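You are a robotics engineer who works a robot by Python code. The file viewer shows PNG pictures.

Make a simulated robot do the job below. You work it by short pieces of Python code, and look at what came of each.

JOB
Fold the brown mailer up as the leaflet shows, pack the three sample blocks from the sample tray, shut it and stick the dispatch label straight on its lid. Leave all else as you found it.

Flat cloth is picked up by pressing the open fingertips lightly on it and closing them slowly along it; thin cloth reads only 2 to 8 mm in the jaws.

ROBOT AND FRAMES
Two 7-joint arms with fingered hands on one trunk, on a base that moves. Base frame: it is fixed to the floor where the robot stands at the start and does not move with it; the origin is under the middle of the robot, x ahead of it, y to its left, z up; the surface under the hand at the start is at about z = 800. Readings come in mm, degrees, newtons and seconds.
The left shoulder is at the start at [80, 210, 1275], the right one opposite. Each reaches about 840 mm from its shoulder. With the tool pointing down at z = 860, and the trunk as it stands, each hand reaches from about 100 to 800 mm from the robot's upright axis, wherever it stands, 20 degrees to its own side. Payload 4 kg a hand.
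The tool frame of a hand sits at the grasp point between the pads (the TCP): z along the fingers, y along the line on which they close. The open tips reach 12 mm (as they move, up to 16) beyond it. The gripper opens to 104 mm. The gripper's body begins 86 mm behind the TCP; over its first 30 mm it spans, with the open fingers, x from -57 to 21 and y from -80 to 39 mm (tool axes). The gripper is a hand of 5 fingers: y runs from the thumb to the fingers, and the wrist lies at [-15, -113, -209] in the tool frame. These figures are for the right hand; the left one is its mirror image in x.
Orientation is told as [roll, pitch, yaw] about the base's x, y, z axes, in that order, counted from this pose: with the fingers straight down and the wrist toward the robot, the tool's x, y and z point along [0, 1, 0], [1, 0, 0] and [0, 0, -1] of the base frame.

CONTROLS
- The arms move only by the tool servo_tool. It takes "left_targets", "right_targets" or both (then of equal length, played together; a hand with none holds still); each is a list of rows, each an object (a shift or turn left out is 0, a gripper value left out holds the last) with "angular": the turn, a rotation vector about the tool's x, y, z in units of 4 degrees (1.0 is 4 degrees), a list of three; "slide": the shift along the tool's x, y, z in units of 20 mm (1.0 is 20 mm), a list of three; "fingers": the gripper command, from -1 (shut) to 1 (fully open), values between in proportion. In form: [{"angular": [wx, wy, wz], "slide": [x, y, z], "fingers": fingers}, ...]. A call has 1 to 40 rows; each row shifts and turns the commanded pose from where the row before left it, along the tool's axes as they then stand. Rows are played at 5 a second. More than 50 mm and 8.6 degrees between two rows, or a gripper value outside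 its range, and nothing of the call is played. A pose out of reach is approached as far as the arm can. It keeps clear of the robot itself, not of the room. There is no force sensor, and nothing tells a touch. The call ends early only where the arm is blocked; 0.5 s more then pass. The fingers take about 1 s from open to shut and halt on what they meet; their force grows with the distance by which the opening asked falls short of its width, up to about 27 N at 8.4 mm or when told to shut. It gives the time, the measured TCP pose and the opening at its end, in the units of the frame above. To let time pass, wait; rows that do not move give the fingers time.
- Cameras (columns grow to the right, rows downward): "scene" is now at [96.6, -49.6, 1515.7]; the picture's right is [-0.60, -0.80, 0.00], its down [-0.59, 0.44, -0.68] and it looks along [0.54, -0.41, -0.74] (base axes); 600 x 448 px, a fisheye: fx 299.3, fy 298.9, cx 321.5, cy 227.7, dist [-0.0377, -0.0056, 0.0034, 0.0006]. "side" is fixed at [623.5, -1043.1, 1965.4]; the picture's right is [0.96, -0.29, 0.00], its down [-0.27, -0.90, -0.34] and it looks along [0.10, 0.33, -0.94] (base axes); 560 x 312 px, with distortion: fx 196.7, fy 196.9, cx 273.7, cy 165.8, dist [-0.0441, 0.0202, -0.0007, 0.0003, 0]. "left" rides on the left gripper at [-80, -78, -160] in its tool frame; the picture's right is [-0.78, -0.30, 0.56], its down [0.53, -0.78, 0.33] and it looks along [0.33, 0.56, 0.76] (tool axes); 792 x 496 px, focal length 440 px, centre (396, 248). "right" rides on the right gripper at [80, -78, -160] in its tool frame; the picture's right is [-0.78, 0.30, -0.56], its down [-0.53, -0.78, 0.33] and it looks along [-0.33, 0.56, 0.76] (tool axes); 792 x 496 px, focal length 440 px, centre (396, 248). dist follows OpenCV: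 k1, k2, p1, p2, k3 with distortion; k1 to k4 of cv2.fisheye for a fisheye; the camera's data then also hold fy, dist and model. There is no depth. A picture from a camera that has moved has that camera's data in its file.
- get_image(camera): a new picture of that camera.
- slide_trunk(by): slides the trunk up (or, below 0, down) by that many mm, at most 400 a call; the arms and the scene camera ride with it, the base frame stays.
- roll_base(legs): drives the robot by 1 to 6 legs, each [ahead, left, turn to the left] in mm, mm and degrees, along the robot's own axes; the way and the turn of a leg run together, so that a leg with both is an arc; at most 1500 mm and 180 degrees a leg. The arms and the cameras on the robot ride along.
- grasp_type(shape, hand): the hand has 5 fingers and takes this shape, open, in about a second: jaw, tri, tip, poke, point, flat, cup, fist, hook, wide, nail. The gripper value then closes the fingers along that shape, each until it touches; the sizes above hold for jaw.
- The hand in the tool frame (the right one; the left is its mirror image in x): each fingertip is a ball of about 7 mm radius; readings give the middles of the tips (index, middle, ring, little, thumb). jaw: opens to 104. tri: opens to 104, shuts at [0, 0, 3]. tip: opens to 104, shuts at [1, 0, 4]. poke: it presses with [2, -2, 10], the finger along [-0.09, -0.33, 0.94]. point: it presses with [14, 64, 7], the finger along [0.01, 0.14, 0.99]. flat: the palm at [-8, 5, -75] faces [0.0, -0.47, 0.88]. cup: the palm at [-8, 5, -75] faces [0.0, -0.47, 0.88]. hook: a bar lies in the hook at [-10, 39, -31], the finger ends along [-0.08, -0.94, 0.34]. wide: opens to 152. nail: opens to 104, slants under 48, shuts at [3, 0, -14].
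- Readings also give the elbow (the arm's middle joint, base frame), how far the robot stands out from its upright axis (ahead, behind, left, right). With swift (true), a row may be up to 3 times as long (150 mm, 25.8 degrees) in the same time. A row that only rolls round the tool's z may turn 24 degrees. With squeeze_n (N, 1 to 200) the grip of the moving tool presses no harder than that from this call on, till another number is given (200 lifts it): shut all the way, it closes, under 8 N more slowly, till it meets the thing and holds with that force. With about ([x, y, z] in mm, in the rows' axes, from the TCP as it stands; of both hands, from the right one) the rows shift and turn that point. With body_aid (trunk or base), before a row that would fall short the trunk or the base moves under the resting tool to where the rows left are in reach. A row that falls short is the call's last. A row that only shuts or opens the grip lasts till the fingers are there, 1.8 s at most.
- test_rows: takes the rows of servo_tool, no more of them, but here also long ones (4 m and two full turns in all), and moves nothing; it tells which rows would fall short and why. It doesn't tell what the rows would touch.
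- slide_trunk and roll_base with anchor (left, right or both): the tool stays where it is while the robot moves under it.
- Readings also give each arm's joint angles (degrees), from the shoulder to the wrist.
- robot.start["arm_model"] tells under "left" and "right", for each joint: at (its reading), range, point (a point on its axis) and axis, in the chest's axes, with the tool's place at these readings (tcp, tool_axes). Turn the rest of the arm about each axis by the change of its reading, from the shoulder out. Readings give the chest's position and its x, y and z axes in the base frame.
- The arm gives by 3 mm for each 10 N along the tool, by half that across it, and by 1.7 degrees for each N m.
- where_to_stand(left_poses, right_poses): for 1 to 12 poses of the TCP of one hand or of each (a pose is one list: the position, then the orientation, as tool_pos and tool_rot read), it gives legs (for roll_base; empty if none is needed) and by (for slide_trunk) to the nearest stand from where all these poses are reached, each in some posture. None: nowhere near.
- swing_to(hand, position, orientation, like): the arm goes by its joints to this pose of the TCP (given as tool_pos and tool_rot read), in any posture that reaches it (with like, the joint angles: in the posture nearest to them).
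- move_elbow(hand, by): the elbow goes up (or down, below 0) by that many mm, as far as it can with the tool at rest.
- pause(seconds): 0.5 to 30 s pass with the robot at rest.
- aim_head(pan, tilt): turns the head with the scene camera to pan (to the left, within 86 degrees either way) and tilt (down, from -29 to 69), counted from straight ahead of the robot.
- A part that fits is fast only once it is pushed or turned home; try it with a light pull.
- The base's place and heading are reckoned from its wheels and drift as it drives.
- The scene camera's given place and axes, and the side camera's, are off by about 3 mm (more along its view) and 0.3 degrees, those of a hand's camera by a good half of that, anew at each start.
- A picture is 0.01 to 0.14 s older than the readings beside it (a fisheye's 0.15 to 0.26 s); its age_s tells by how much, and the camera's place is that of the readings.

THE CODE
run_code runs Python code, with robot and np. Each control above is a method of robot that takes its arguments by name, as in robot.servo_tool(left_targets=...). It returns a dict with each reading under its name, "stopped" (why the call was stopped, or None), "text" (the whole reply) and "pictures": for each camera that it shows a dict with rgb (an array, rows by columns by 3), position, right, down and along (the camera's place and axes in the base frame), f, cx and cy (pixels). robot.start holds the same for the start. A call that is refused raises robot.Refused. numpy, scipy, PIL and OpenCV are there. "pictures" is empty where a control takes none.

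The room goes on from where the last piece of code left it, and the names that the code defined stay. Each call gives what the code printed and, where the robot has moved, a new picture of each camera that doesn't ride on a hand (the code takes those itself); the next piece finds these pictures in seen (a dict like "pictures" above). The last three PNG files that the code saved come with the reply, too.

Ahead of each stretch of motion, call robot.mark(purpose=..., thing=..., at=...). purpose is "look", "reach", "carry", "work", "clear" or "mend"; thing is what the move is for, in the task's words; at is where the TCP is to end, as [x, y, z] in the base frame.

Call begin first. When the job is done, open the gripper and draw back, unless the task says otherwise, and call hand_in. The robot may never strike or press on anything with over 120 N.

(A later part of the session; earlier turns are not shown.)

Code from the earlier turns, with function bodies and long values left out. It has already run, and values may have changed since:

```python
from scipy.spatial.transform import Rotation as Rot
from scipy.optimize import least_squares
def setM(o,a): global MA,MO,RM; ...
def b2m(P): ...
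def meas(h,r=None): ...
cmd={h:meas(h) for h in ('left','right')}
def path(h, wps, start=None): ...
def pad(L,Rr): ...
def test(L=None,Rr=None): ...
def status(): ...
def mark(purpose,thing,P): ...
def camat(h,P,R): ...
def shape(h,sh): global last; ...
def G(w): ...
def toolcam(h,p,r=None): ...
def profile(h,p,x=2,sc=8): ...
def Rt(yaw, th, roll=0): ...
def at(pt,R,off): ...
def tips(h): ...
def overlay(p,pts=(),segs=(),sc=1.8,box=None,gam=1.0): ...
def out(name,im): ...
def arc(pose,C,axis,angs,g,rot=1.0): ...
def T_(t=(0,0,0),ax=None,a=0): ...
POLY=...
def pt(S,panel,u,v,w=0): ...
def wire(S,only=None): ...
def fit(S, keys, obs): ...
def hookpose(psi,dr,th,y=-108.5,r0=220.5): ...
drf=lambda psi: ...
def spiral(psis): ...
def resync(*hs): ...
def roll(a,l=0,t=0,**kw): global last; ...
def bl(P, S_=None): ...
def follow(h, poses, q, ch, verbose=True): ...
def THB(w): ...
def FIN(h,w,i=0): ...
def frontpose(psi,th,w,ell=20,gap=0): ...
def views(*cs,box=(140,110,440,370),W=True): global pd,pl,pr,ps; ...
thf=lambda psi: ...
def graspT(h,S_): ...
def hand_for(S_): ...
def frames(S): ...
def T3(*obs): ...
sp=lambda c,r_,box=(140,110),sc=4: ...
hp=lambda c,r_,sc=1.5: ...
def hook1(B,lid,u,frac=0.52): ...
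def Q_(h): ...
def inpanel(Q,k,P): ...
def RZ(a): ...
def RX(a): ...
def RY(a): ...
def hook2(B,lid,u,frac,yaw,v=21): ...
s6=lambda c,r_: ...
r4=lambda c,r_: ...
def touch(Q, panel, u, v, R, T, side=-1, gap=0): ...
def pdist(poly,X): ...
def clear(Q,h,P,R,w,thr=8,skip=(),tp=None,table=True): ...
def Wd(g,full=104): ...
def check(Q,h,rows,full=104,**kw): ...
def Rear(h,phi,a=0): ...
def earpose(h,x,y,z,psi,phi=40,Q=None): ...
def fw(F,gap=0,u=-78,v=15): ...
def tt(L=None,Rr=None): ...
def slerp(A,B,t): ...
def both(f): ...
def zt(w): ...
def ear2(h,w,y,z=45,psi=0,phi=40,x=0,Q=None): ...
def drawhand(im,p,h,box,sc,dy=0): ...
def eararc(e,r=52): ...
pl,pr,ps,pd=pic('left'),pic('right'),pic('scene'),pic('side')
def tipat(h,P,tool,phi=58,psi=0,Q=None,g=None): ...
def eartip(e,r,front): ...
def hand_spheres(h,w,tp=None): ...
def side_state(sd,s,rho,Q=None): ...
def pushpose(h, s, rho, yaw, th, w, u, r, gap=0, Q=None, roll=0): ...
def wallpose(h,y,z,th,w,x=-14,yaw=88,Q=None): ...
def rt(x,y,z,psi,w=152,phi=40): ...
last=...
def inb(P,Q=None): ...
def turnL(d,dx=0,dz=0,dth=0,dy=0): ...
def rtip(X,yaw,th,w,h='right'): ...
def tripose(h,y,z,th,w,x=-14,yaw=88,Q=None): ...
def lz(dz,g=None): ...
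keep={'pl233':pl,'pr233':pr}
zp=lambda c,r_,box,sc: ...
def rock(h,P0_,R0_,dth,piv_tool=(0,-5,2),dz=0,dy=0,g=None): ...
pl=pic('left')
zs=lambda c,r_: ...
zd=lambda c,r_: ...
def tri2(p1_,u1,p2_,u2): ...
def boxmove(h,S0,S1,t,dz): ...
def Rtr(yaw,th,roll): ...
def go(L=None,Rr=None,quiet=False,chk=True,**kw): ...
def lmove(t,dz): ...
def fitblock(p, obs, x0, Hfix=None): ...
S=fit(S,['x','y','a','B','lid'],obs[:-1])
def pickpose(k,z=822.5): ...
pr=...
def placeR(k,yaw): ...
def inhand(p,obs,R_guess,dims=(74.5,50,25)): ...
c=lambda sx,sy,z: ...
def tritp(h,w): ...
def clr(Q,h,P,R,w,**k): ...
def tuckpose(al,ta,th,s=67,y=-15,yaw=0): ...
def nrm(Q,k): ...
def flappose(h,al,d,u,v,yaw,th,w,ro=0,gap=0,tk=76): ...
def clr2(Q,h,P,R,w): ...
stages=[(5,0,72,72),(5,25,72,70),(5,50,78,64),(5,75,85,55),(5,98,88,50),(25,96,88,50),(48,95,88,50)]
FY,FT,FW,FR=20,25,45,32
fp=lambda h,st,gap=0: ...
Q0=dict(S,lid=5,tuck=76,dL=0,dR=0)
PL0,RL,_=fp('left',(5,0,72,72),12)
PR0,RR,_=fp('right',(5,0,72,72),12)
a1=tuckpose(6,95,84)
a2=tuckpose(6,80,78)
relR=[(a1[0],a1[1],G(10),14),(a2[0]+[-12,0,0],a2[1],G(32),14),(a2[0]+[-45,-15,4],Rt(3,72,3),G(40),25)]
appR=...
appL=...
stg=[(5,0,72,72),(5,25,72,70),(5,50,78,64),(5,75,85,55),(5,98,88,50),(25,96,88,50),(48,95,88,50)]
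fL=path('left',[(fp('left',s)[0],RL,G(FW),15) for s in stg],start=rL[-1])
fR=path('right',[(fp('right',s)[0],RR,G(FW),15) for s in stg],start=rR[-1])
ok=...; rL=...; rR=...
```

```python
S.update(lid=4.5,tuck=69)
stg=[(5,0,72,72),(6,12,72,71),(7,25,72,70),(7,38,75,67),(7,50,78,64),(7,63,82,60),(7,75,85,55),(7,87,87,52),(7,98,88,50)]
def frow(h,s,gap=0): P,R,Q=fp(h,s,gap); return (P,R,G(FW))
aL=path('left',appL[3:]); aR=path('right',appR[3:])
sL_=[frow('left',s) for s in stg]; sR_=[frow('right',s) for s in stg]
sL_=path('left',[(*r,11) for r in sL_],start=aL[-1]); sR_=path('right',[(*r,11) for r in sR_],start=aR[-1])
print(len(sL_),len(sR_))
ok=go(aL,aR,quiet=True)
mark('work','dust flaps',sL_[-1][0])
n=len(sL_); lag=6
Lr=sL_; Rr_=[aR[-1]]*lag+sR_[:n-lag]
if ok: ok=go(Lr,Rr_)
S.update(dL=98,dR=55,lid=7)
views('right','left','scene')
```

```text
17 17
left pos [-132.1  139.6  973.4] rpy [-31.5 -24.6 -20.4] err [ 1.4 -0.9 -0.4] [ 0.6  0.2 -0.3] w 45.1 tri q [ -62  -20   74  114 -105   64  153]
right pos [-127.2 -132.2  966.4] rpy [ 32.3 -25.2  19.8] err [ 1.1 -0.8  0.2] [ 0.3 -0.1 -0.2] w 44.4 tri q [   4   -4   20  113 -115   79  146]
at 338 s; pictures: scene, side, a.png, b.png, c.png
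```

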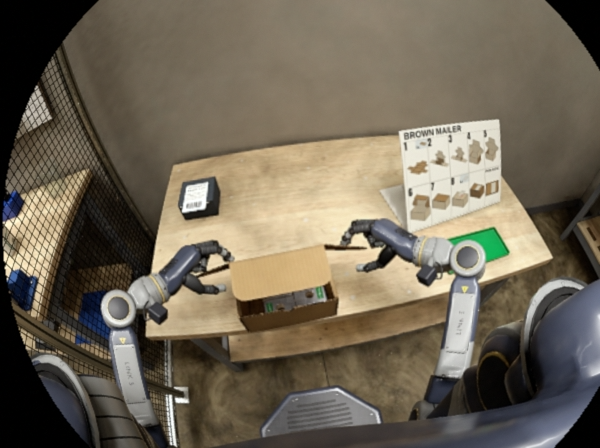

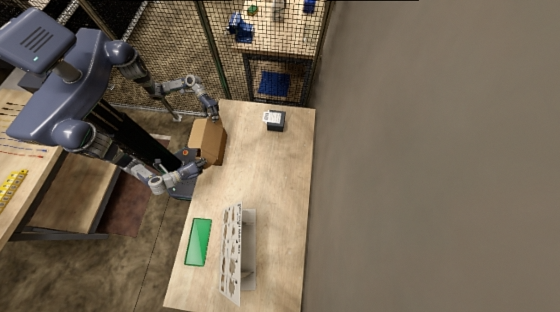

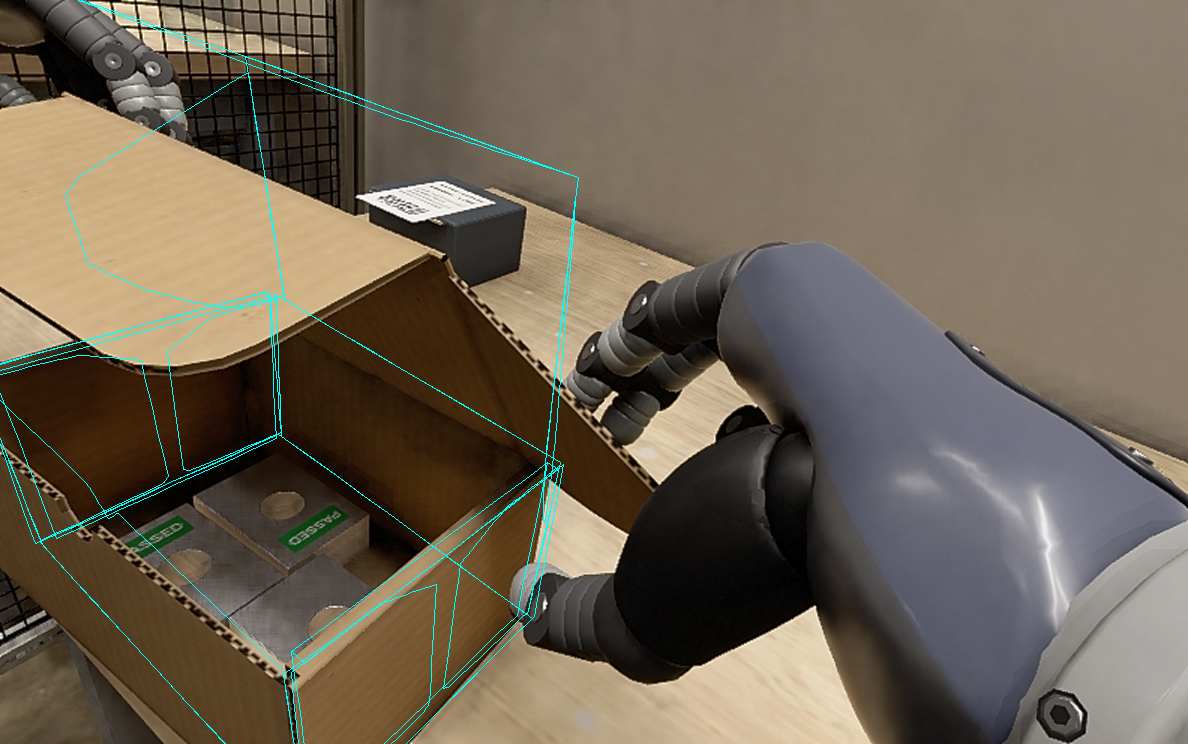

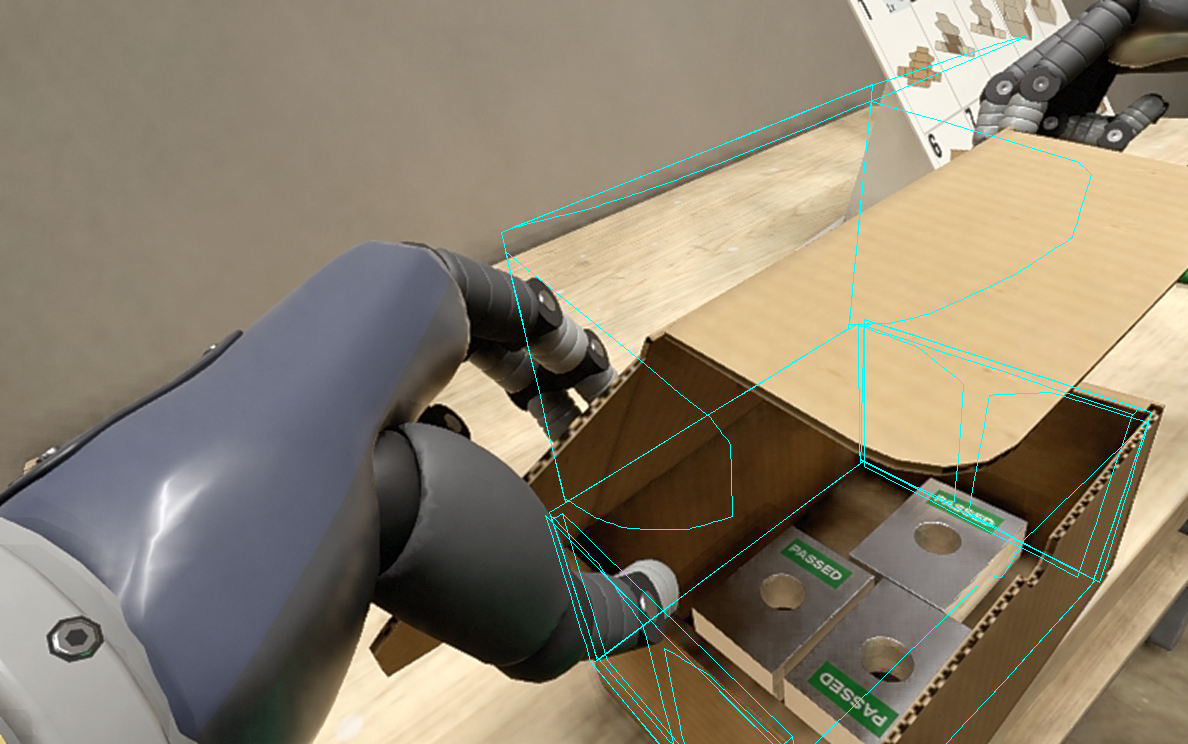

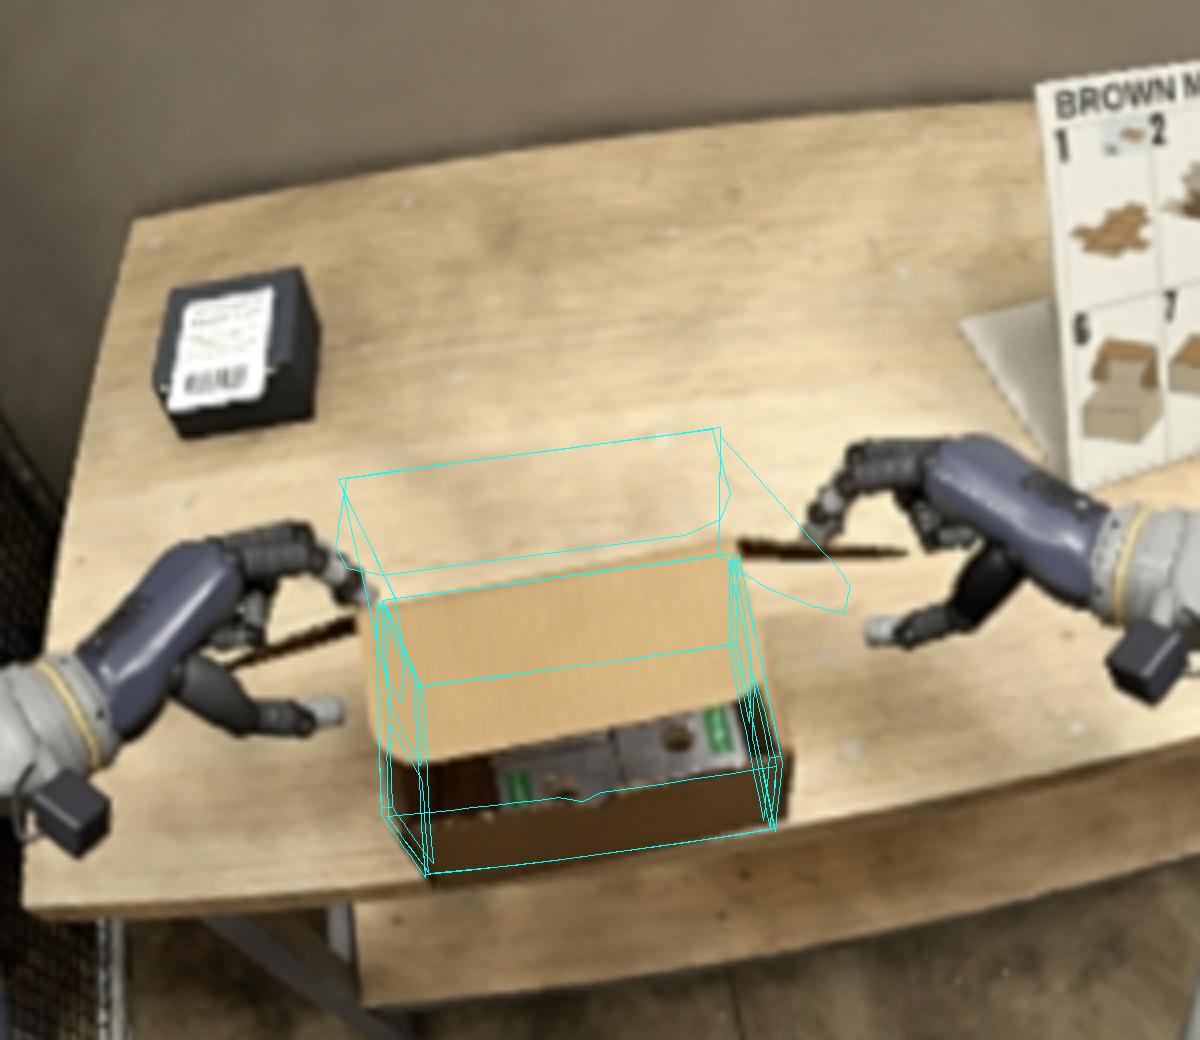

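```python
out('a.png',overlay(pr,sc=1.5,gam=0.6)); out('b.png',overlay(pl,sc=1.5,gam=0.6)); out('c.png',overlay(ps,sc=6,box=(190,220,390,350),gam=0.7))
print(POLY['F'],POLY['sL'],POLY['tL'])
```

```text
[(0, -105), (-102.5, -105), (-102.5, -11), (-92, 0), (-102.5, 11), (-102.5, 105), (0, 105)] [(-68.3, 0), (68.3, 0), (68.3, 104), (-68.3, 104)] [(-64, 0), (64, 0), (64, 6), (-64, 6)]
at 338 s; pictures: a.png, b.png, c.png
```

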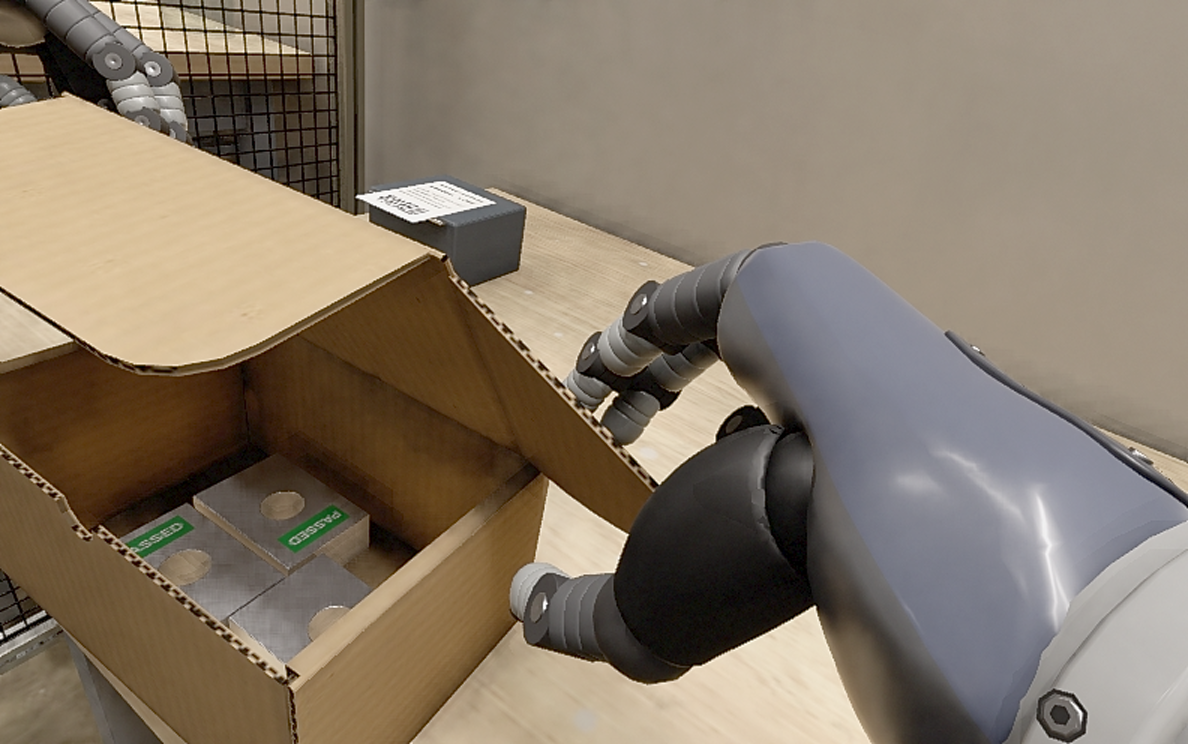

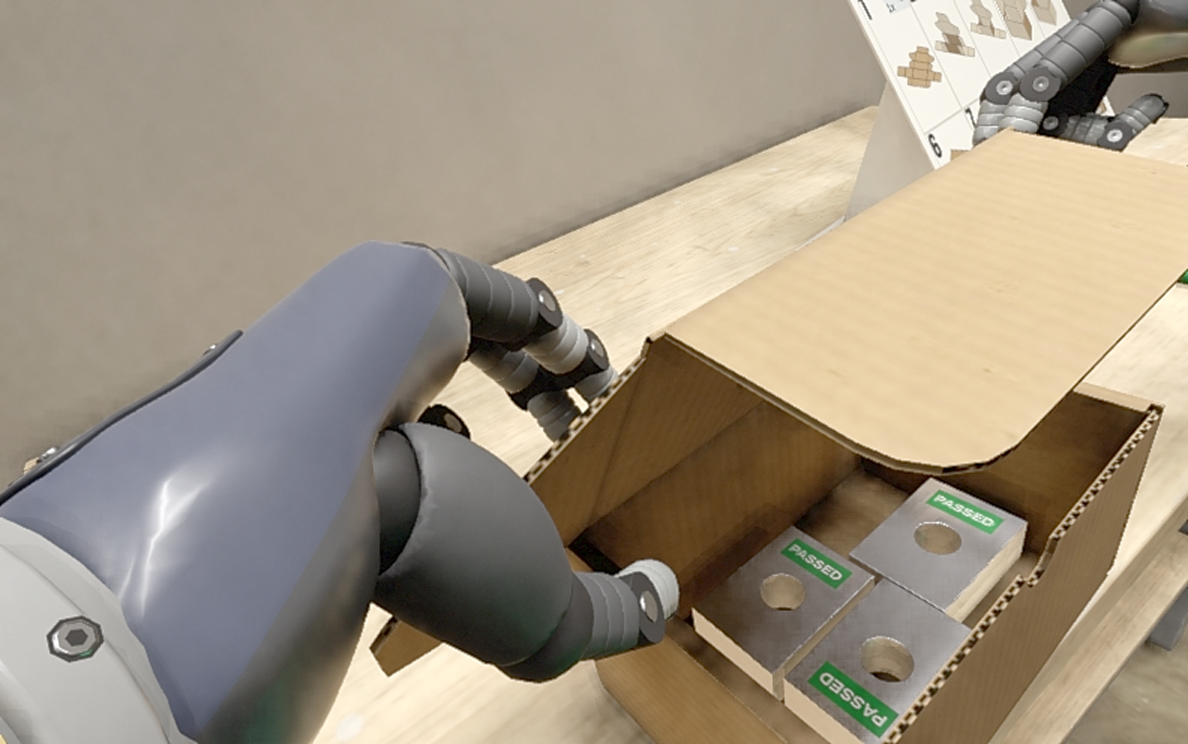

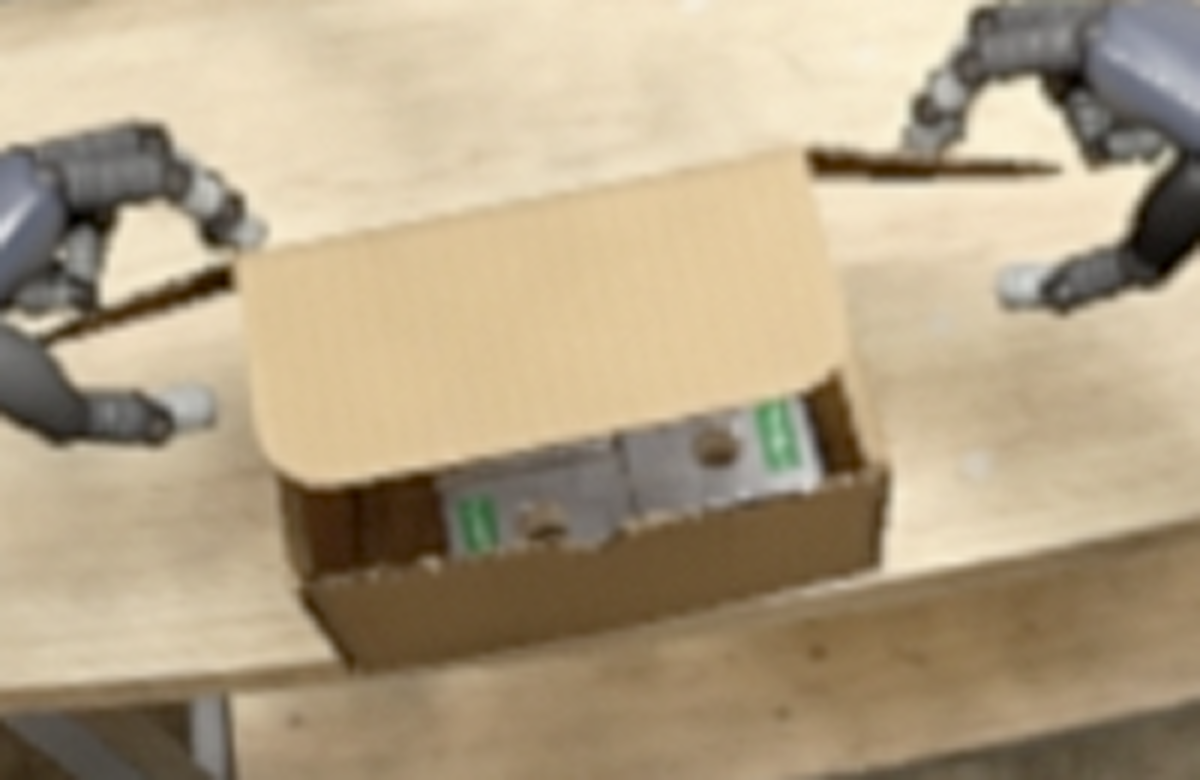

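```python
obs=[(pr,'F',(-102.5,-105),hp(292,682)),(pr,'F',(-92,0),hp(84,535)),(pr,'F',(-102.5,11),hp(62,499)),(pr,'F',(-102.5,-11),hp(100,530)),(pr,'base',(65,100.5),hp(248,444)),
(pr,'lid',(130.5,-96.7),hp(441,257)),(pr,'lid',(130.5,96.7),hp(65,95)),
(pl,'lid',(130.5,96.7),hp(651,340)),(pl,'lid',(130.5,-96.7),hp(1005,128)),(pl,'F',(-102.5,-105),hp(1160,408)),(pl,'F',(-92,0),hp(1033,585)),(pl,'F',(-102.5,-11),hp(1048,545)),(pl,'F',(-102.5,11),hp(1015,580)),
(pl,'dL',(88,93),hp(370,648)),(pl,'dL',(58,93),hp(388,675)),(pl,'tuck',(72,85),hp(985,462)),(pr,'tuck',(72,-85),hp(135,368))]
S1=fit(dict(S,lid=40,dL=10,dR=12),['x','y','a','lid','dL','tuck','B','F'],obs)
out('a.png',overlay(pr,segs=wire(S1),sc=1.5,gam=0.6)); out('b.png',overlay(pl,segs=wire(S1),sc=1.5,gam=0.6)); out('c.png',overlay(ps,segs=wire(S1),sc=6,box=(190,220,390,350),gam=0.7))
for h in('left','right'): print(h,[inpanel(S1,'dL' if h=='left' else 'dR',t).round() for t in tips(h)] if 1 else 0)
```

```text
{'x': -137.4, 'y': 23.6, 'a': 3.5, 'lid': 25.5, 'dL': 5.9, 'tuck': 68.0, 'B': 92.9, 'F': 92.4} res [-2.3  0.6  3.6  1.1  3.3  0.6  1.8 -0.4  2.   4.8 -6.   2.5 -8.  -0.1
  7.6  3.  15.6  0.2 -1.9  4.7 -0.1 -0.9  2.1 -0.6  3.7  0.9 -1.6  1.5
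 -2.6  1.6 -8.9  0.3 10.4 -6.6]
left [array([[ 87.,  -3., -14.]]), array([[ 75.,  10., -19.]]), array([[108.,  73., -13.]]), array([[104.,  85., -17.]]), array([[83., 32., 35.]])]
right [array([[ 85., -42., -11.]]), array([[ 74., -53., -18.]]), array([[ 110., -115.,   -8.]]), array([[ 109., -127.,  -12.]]), array([[ 82., -74.,  38.]])]
at 338 s; pictures: a.png, b.png, c.png
```

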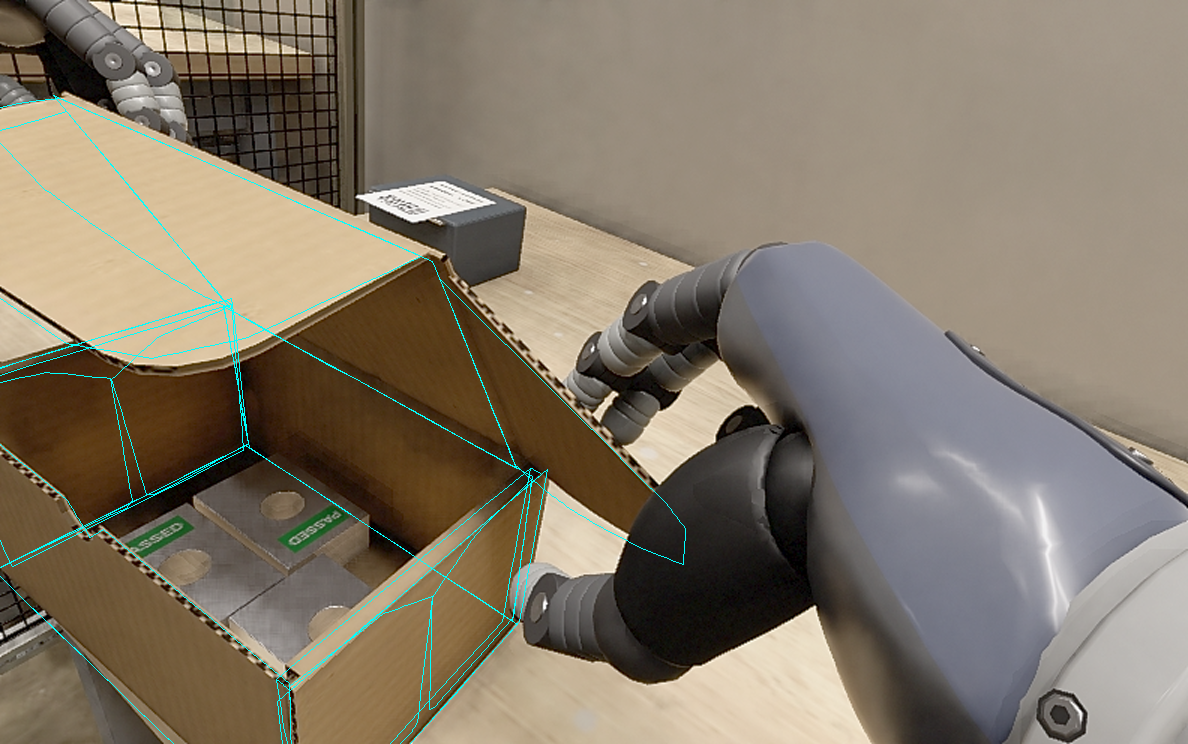

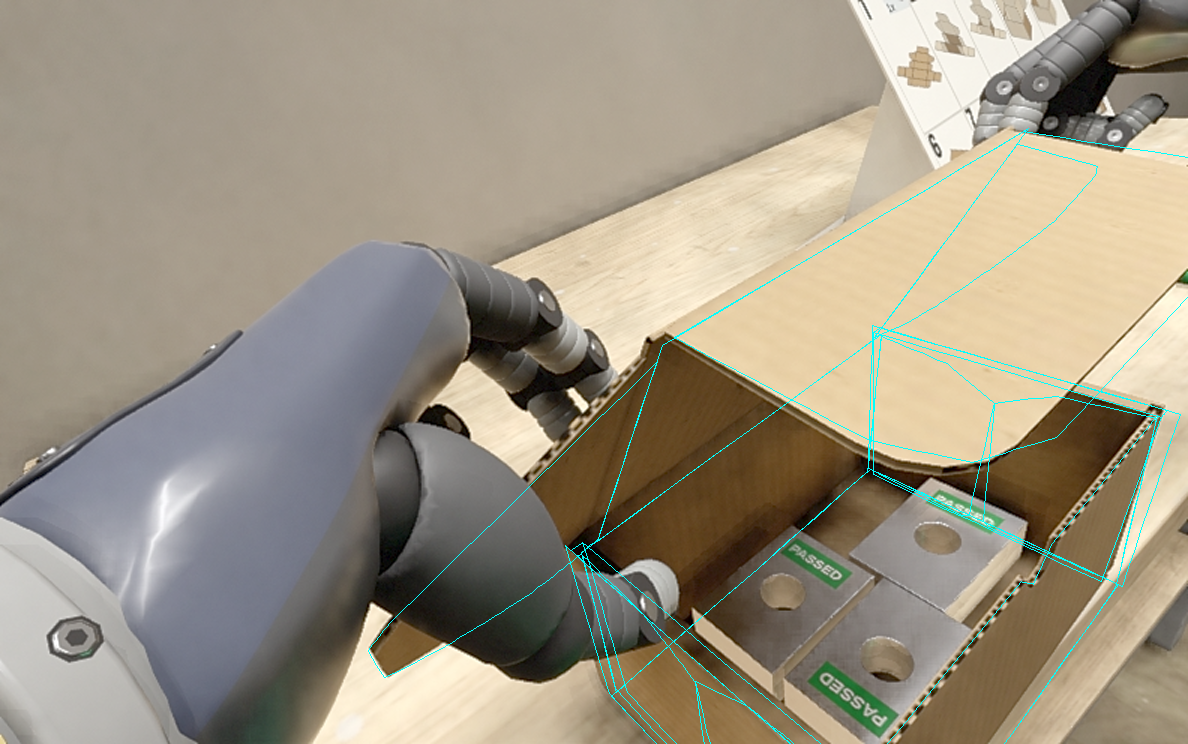

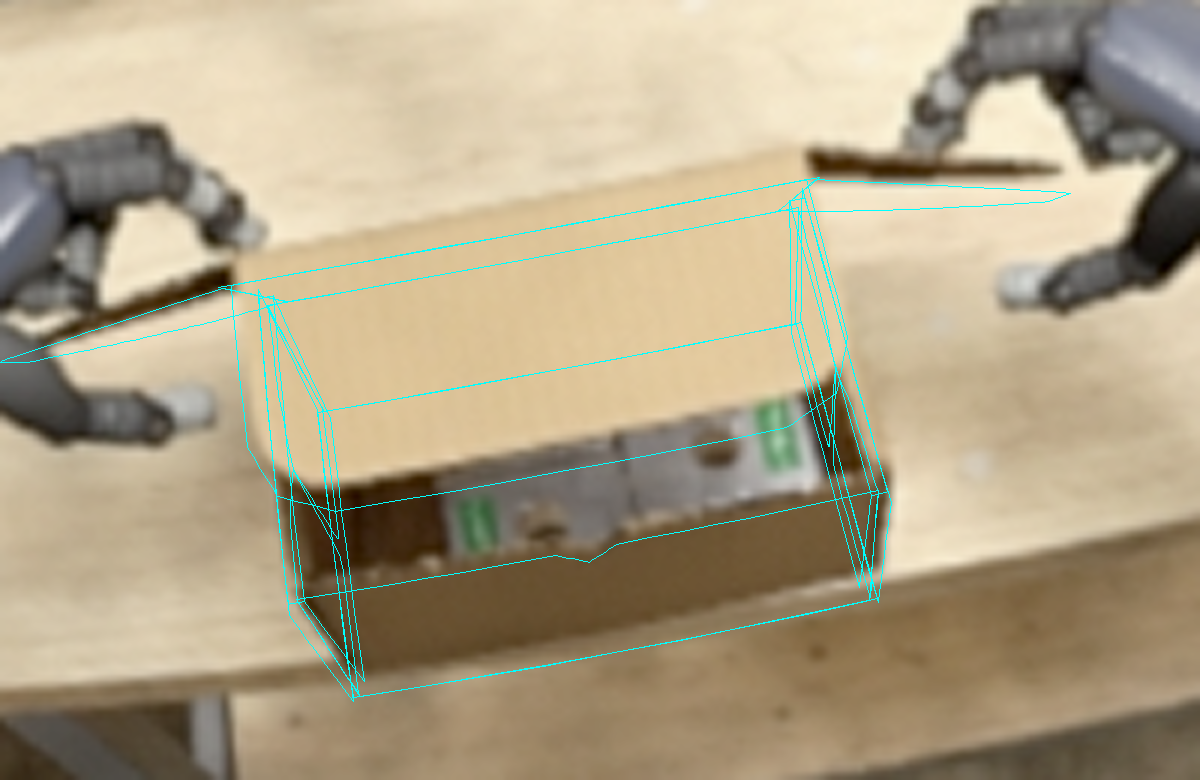

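```python
print({k:(v['rgb'].shape if isinstance(v,dict) else type(v)) for k,v in keep.items()})
out('a.png',overlay(pr,sc=9,box=(300,250,420,360),gam=0.55)); out('b.png',overlay(pl,sc=9,box=(340,310,460,420),gam=0.55)); out('c.png',overlay(ps,sc=10,box=(395,170,505,235)))
```

```text
{'pl233': (496, 792, 3), 'pr233': (496, 792, 3), 'pl237': (496, 792, 3), 'pr237': (496, 792, 3), 'pr238': (496, 792, 3), 'pr240': (496, 792, 3), 'pr241': (496, 792, 3), 'pr242': (496, 792, 3), 'pr243': (496, 792, 3), 'pl246': (496, 792, 3), 'pl248': (496, 792, 3), 'pr248': (496, 792, 3), 'pl250': (496, 792, 3), 'pl251': (496, 792, 3), 'pl252': (496, 792, 3), 'pl253': (496, 792, 3), 'pl254': (496, 792, 3), 'pl257': (496, 792, 3), 'pl258': (496, 792, 3), 'pr268': (496, 792, 3), 'b1in': (496, 792, 3), 'pr285': (496, 792, 3), 'b2grip': (496, 792, 3), 'b2in': (496, 792, 3), 'pr300': (496, 792, 3), 'lab_r1': (496, 792, 3), 'lab_r2': (496, 792, 3)}
at 338 s; pictures: a.png, b.png, c.png
```

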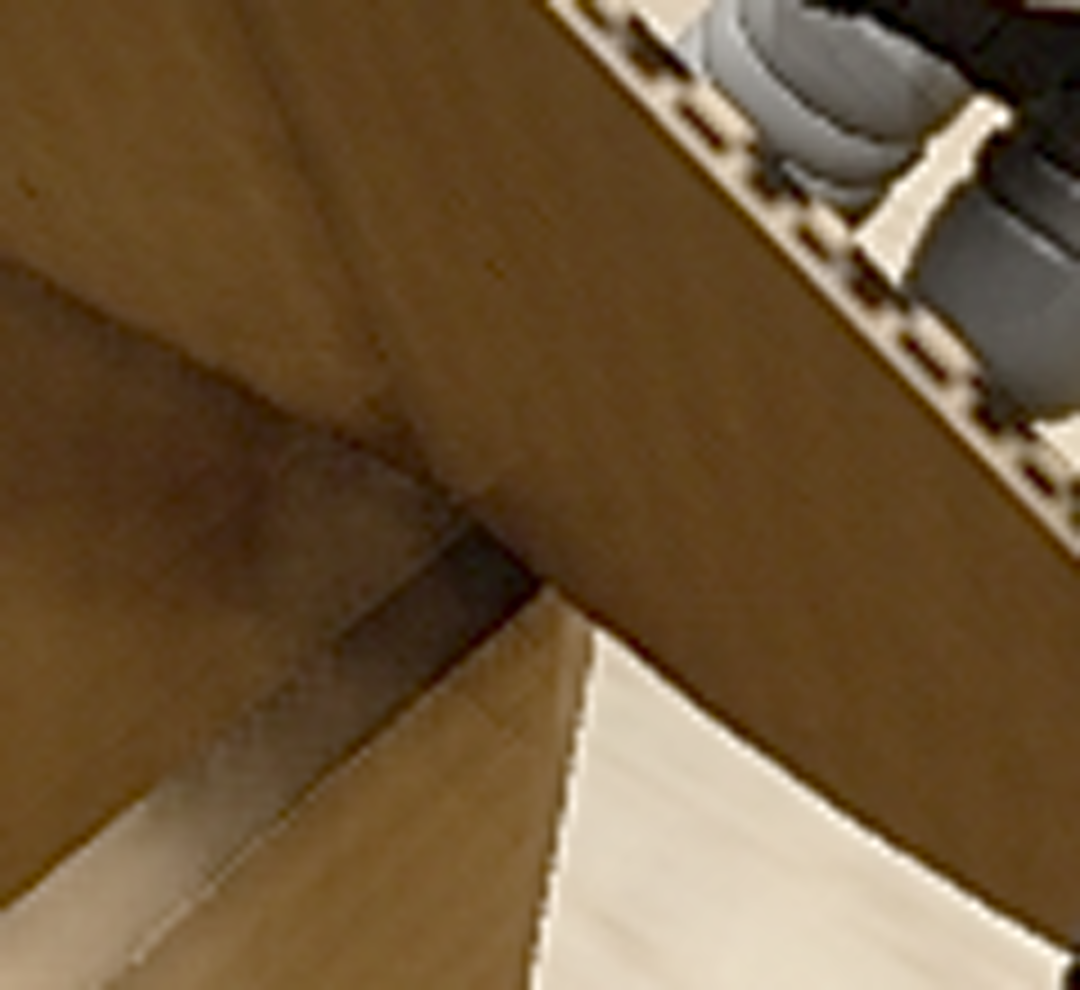

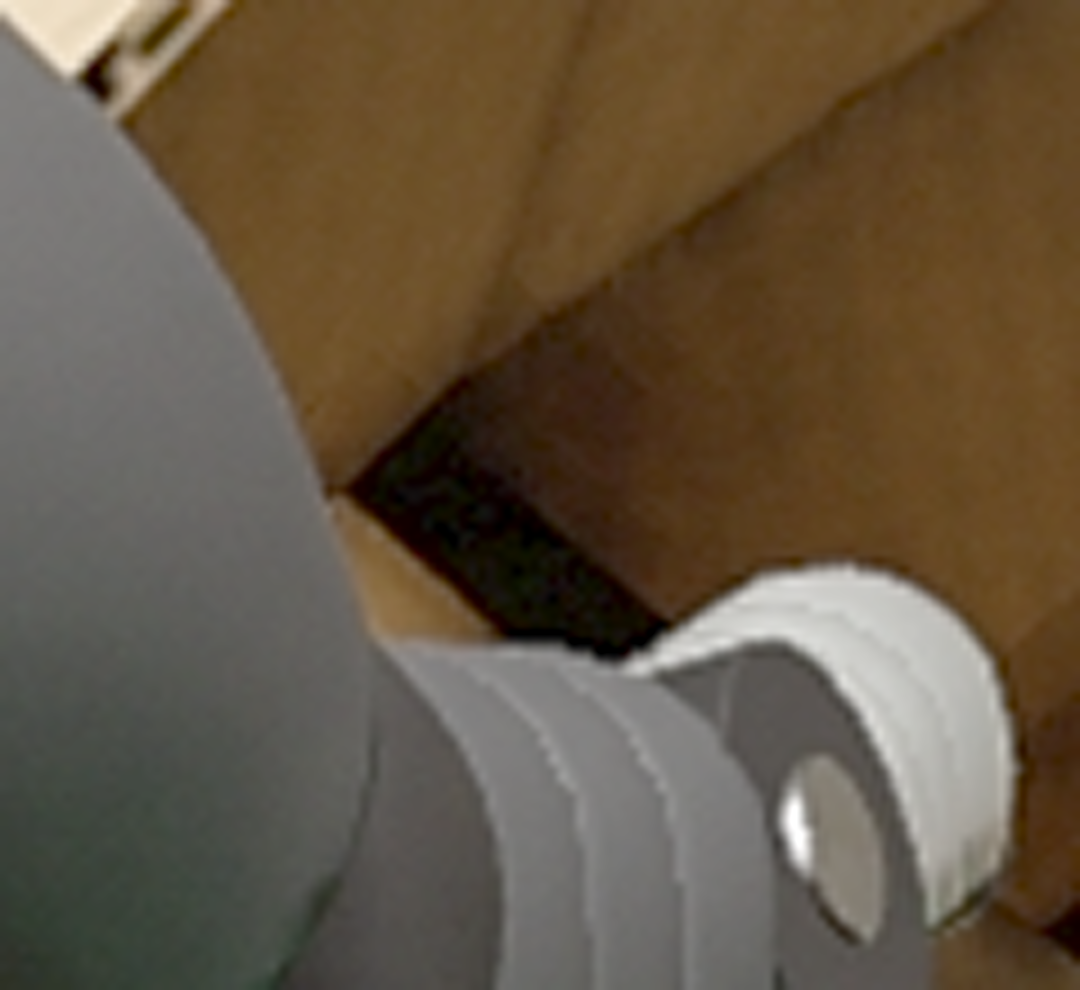

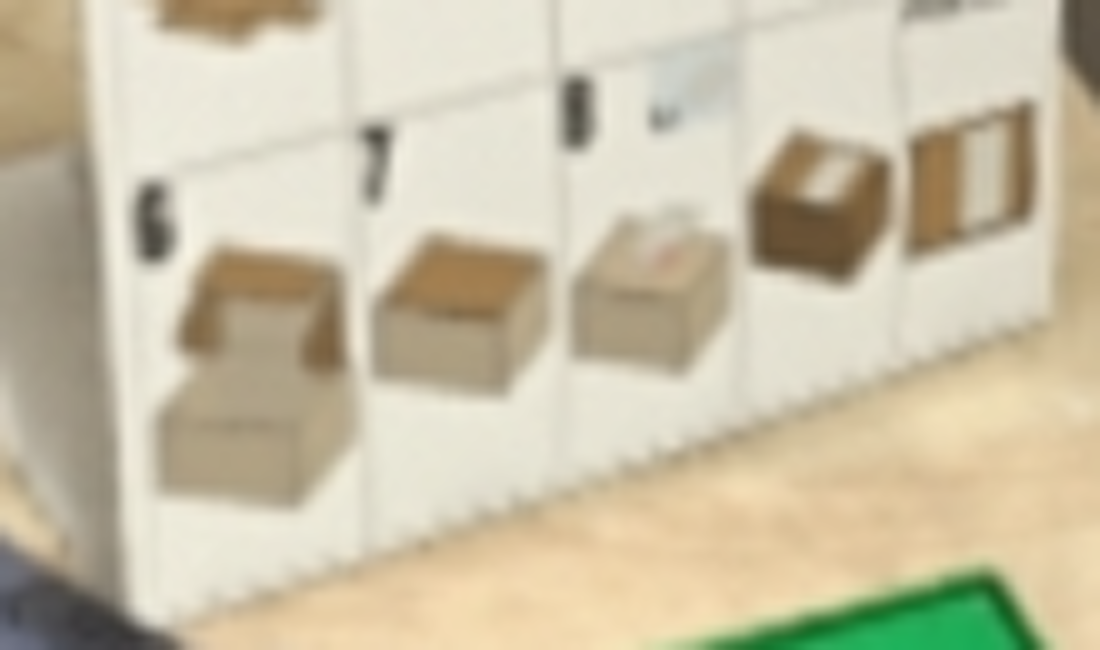

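```python
S.update(x=-136.5,y=23.6,a=3.5,B=90,F=90,lid=28,dL=6,dR=8,tuck=69)
def pinchpose(h,al,d,m,phi=45,u=83,v=77,back=0,Sx=None):
    sg=1 if h=='left' else -1; k='dL' if h=='left' else 'dR'
    Q=dict(Sx or S,lid=al,dL=d,dR=d); F=frames(Q)[k]; U=F[:3,0]; V=sg*F[:3,1]; N=F[:3,2]
    p,mm=np.radians(phi),np.radians(m); z0=-(np.cos(p)*V+np.sin(p)*U); y0=-N
    z=z0*np.cos(mm)-y0*np.sin(mm); y=y0*np.cos(mm)+z0*np.sin(mm); R=np.c_[np.cross(y,z),y,z]
    return at(pt(Q,k,u,sg*v)-z0*back,R,[0,0,3.5]),R,Q
def hh(a,b,w=3):
    A,_=hand_spheres('left',w,tritp('left',w)); B,_=hand_spheres('right',w,tritp('right',w))
    XA=a[0]+A[:,:3]@a[1].T; XB=b[0]+B[:,:3]@b[1].T
    return round(float((np.linalg.norm(XA[:,None]-XB[None],axis=2)-A[:,3,None]-B[None,:,3]).min()))
keyF=[(5,2,-8),(-8,4,-8),(-22,9,-8),(-25,20,-5),(-24,40,4),(-20,60,13),(-12,80,22),(-4,96,28),(8,97,28),(20,96,28),(32,95,28)]
for k in keyF:
    a=pinchpose('left',*k); b=pinchpose('right',*k)
    print(k,a[0].round(),(a[0]+a[1]@[15,-113,-209]).round(),b[0].round(),(b[0]+b[1]@[-15,-113,-209]).round(),hh(a,b),clr(a[2],'left',a[0],a[1],3,thr=15,skip=('dL',)))
TR={}
for h in('left','right'):
    r0=path(h,[(*pinchpose(h,*keyF[0],back=22)[:2],G(45),20)])
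    r1=path(h,[(*pinchpose(h,*k)[:2],-1,20) for k in keyF],start=r0[-1]); TR[h]=r0+r1
    print(h,len(r0),len(r1),tt(*((TR[h],None) if h=='left' else (None,TR[h]))))
```

```text
(5, 2, -8) [-92. 203. 989.] [-256.  334. 1101.] [ -70. -149.  989.] [-217. -299. 1101.] 323 {}
(-8, 4, -8) [-75. 204. 990.] [-215.  331. 1134.] [ -53. -148.  990.] [-177. -291. 1134.] 324 {}
(-22, 9, -8) [-61. 204. 989.] [-172.  319. 1165.] [ -39. -146.  989.] [-135. -274. 1165.] 324 {}
(-25, 20, -5) [-69. 199. 994.] [-178.  290. 1185.] [ -48. -143.  994.] [-146. -246. 1185.] 316 {}
(-24, 40, 4) [ -91.  184. 1003.] [-202.  240. 1207.] [ -72. -130. 1003.] [-175. -199. 1207.] 286 {}
(-20, 60, 13) [-113.  162. 1008.] [-233.  187. 1212.] [ -97. -111. 1008.] [-213. -150. 1212.] 237 {}
(-12, 80, 22) [-135.  136. 1004.] [-278.  132. 1194.] [-122.  -87. 1004.] [-264. -101. 1194.] 137 {}
(-4, 96, 28) [-148.  113.  995.] [-313.   83. 1164.] [-137.  -67.  995.] [-304.  -57. 1164.] 43 {}
(8, 97, 28) [-165.  111.  978.] [-361.   75. 1109.] [-154.  -66.  978.] [-353.  -55. 1109.] 35 {}
(20, 96, 28) [-179.  111.  958.] [-398.   78. 1045.] [-168.  -69.  958.] [-389.  -62. 1045.] 43 {}
(32, 95, 28) [-188.  112.  935.] [-420.   81.  974.] [-176.  -70.  935.] [-411.  -68.  974.] 52 {'eFL': ('middle', 15), 'sL': ('middle', 10), 'tL': ('middle', 10), 'rL': ('middle', 10)}
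left 5 22 left hand would fall short: row 10, 11, 12, 13, 14, 15, 16, 17, 23, 24, 25, 26, 27 (row 10: joint 5, 7 at its end (1 is at the shoulder); short by 5.0 mm and 5.0 degrees; another posture of the arm reaches the last pose; with body_aid the robot looks for a place from which the rows are in reach)
right 4 22 right hand would fall short: row 9, 10, 11, 12, 13, 14, 15, 16 (row 9: joint 5, 7 at its end (1 is at the shoulder); short by 6.0 mm and 6.0 degrees; another posture of the arm reaches the last pose; with body_aid the robot looks for a place from which the rows are in reach)
at 338 s; pictures: scene, side
```

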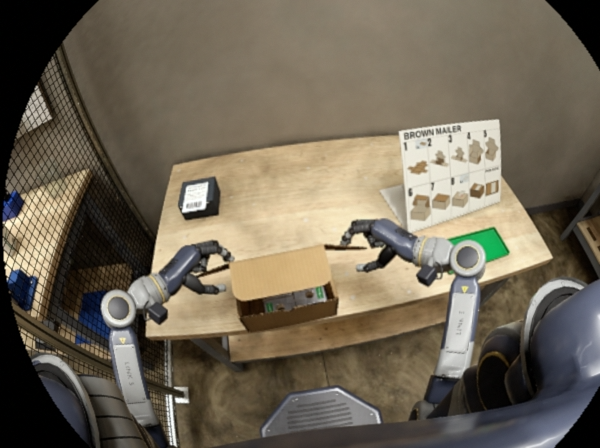

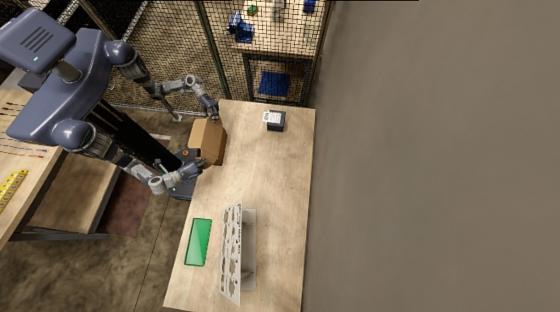

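```python
am=robot.start['arm_model']
def fk(h,q):
    v=am[h]; Rc=np.eye(3); tc=np.zeros(3); pts=[]
    for i in range(7):
        p=np.array(v['point'][i]); ax=np.array(v['axis'][i]); ax=ax/np.linalg.norm(ax)
        pts.append(Rc@p+tc)
        Ri=Rot.from_rotvec(ax*np.radians(q[i]-v['at'][i])).as_matrix()
        tc=Rc@(p-Ri@p)+tc; Rc=Rc@Ri
    Pc=Rc@np.array(v['tcp'])+tc; Rr_=Rc@np.array(v['tool_axes']).T
    A=np.array(last['chest axes']).T; c=np.array(last['chest position'])
    return b2m(c+A@Pc),RM.T@A@Rr_,[b2m(c+A@p) for p in pts]
for h in('left','right'):
    P,R,pts=fk(h,Q_(h)); Pm,Rm_=meas(h); print(h,(P-Pm).round(1),np.degrees(Rot.from_matrix(R@Rm_.T).as_rotvec()).round(1),pts[3].round(),b2m(last[h+'_elbow']).round())
def ik(h,P,R,q0,wq=0.02,mid=0.0):
    lo,hi=np.array(am[h]['range']).T
    def res(q):
        p,r,_=fk(h,q); mg=np.maximum(0,12-np.minimum(q-lo,hi-q))
        return np.r_[p-P,np.degrees(Rot.from_matrix(r@R.T).as_rotvec())*3,(q-q0)*wq,mg*0.1]
    s=least_squares(res,np.clip(q0,lo+.01,hi-.01),bounds=(lo,hi),max_nfev=30); return s.x,np.linalg.norm(s.fun[:6])
import time as _t; t0=_t.time()
for h in('left','right'):
  for phi in (20,45):
    q=Q_(h); print(h,phi)
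    for k in keyF:
        P,R,_=pinchpose(h,*k,phi=phi); q,e=ik(h,P,R,q); print('  ',k,q.round(),round(e,1),fk(h,q)[2][3].round())
print(_t.time()-t0)
```

```text
left [-2.8  2.7  1.3] [-0.1 -0.3 -0. ] [-536.  297.  975.] [-537.  296.  977.]
right [-1.8  2.8  1.9] [-0.1 -0.1 -0. ] [-507. -198.  958.] [-509. -200.  959.]
left 20
   (5, 2, -8) [-74. -45.  69. 100. -56.  31. 165.] 0.0 [-551.  417. 1050.]
   (-8, 4, -8) [-89. -66.  64. 102. -37.  16. 172.] 2.7 [-495.  490. 1141.]
   (-22, 9, -8) [-92. -66.  61. 100. -28.  11. 172.] 36.6 [-479.  491. 1142.]
   (-25, 20, -5) [-91. -59.  77. 113.  60. -38.  86.] 0.1 [-489.  473. 1105.]
   (-24, 40, 4) [-87. -47.  76. 125.  32. -56. 106.] 0.0 [-502.  435. 1056.]
   (-20, 60, 13) [-85. -36.  63. 134.   3. -70. 122.] 0.0 [-504.  393. 1017.]
   (-12, 80, 22) [-89. -31.  41. 133. -33. -82. 146.] 0.0 [-486.  378. 1005.]
   (-4, 96, 28) [-92. -21.  29. 124. -56. -93. 161.] 0.0 [-475.  339.  982.]
   (8, 97, 28) [-17. -29. -29. 115. -89. -63. 172.] 4.1 [-619.  267. 1000.]
   (20, 96, 28) [-31. -26. -23. 112. -90. -72. 172.] 43.1 [-593.  295.  994.]
   (32, 95, 28) [-59. -22.  -8. 105. -90. -87. 172.] 79.7 [-536.  325.  984.]
left 45
   (5, 2, -8) [ -53.   21.   96.  115. -140.   91.  164.] 0.0 [-417.  112.  977.]
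   (-8, 4, -8) [ -38.   34.   81.  111. -162.  102.  169.] 0.1 [-351.   96. 1005.]
   (-22, 9, -8) [ -31.   35.   75.  106. -164.  104.  172.] 34.7 [-334.  110. 1008.]
   (-25, 20, -5) [ -41.   35.   87.  112. -164.  101.  172.] 60.1 [-353.   85. 1010.]
   (-24, 40, 4) [ -66.   43.  115.  125. -164.   89.  172.] 86.2 [-398.   13. 1043.]
   (-20, 60, 13) [ -54.  124.  145.  127. -164.   22.   99.] 45.5 [-336.   14. 1437.]
   (-12, 80, 22) [ -65.  124.  142.  130. -164.   18.  120.] 15.4 [-379.   -9. 1437.]
   (-4, 96, 28) [ -82.  116.  138.  129. -153.   11.  137.] 0.0 [-442.  -48. 1403.]
   (8, 97, 28) [-100.   97.  141.  128. -129.   14.  144.] 0.0 [-530.  -77. 1306.]
   (20, 96, 28) [-107.   86.  147.  122.  -93.   19.  124.] 13.2 [-566.  -72. 1250.]
   (32, 95, 28) [-107.   79.  147.  111.  -61.   23.   97.] 46.7 [-565.  -69. 1215.]
right 20
   (5, 2, -8) [ -44.   12.   81.   97. -113.   85.  172.] 0.1 [-437. -151.  962.]
   (-8, 4, -8) [ -39.   43.   97.   98. -153.  105.  167.] 0.0 [-319.  -62. 1038.]
   (-22, 9, -8) [ -39.   47.   96.   99. -164.  103.  172.] 17.9 [-308.  -51. 1054.]
   (-25, 20, -5) [ -49.   49.  105.  108. -164.   97.  172.] 32.9 [-331.  -20. 1063.]
   (-24, 40, 4) [ -66.   57.  120.  121. -164.   85.  172.] 39.0 [-380.   34. 1099.]
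   (-20, 60, 13) [ -58.  107.  147.  130. -164.   58.  124.] 25.9 [-327.   39. 1359.]
   (-12, 80, 22) [ -85.   96.  140.  130. -152.   42.  147.] 0.0 [-454.   90. 1300.]
   (-4, 96, 28) [-100.   91.  144.  122. -103.   28.  121.] 0.1 [-535.   85. 1279.]
   (8, 97, 28) [-107.   81.  147.  113.  -75.   32.  107.] 15.2 [-566.   75. 1226.]
   (20, 96, 28) [-107.   69.  147.   96.  -50.   46.   93.] 42.4 [-562.   62. 1163.]
   (32, 95, 28) [-107.   50.  147.   71.  -38.   73.   93.] 39.8 [-549.   18. 1075.]
right 45
   (5, 2, -8) [ -52.   23.   87.  111. -142.   89.  165.] 0.0 [-412. -105.  979.]
   (-8, 4, -8) [ -41.   35.   76.  107. -163.   99.  170.] 0.1 [-352.  -82. 1007.]
   (-22, 9, -8) [ -34.   37.   71.  101. -164.  102.  172.] 37.5 [-333.  -94. 1011.]
   (-25, 20, -5) [ -43.   36.   83.  107. -164.   98.  172.] 63.5 [-354.  -72. 1012.]
   (-24, 40, 4) [ -68.   43.  110.  121. -164.   87.  172.] 90.7 [-408.   -6. 1040.]
   (-20, 60, 13) [ -57.  124.  145.  122. -164.   17.   96.] 45.8 [-348.    2. 1437.]
   (-12, 80, 22) [ -68.  124.  142.  126. -164.   15.  117.] 16.3 [-389.   20. 1437.]
   (-4, 96, 28) [ -82.  117.  138.  125. -153.   11.  132.] 0.0 [-447.   53. 1406.]
   (8, 97, 28) [ -99.   98.  140.  125. -132.   17.  141.] 0.0 [-527.   82. 1313.]
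   (20, 96, 28) [-107.   85.  147.  120. -101.   23.  128.] 7.5 [-567.   76. 1247.]
   (32, 95, 28) [-107.   78.  147.  111.  -80.   26.  113.] 41.4 [-566.   73. 1209.]
5.597527027130127
at 338 s; pictures: none, as the robot has not moved
```

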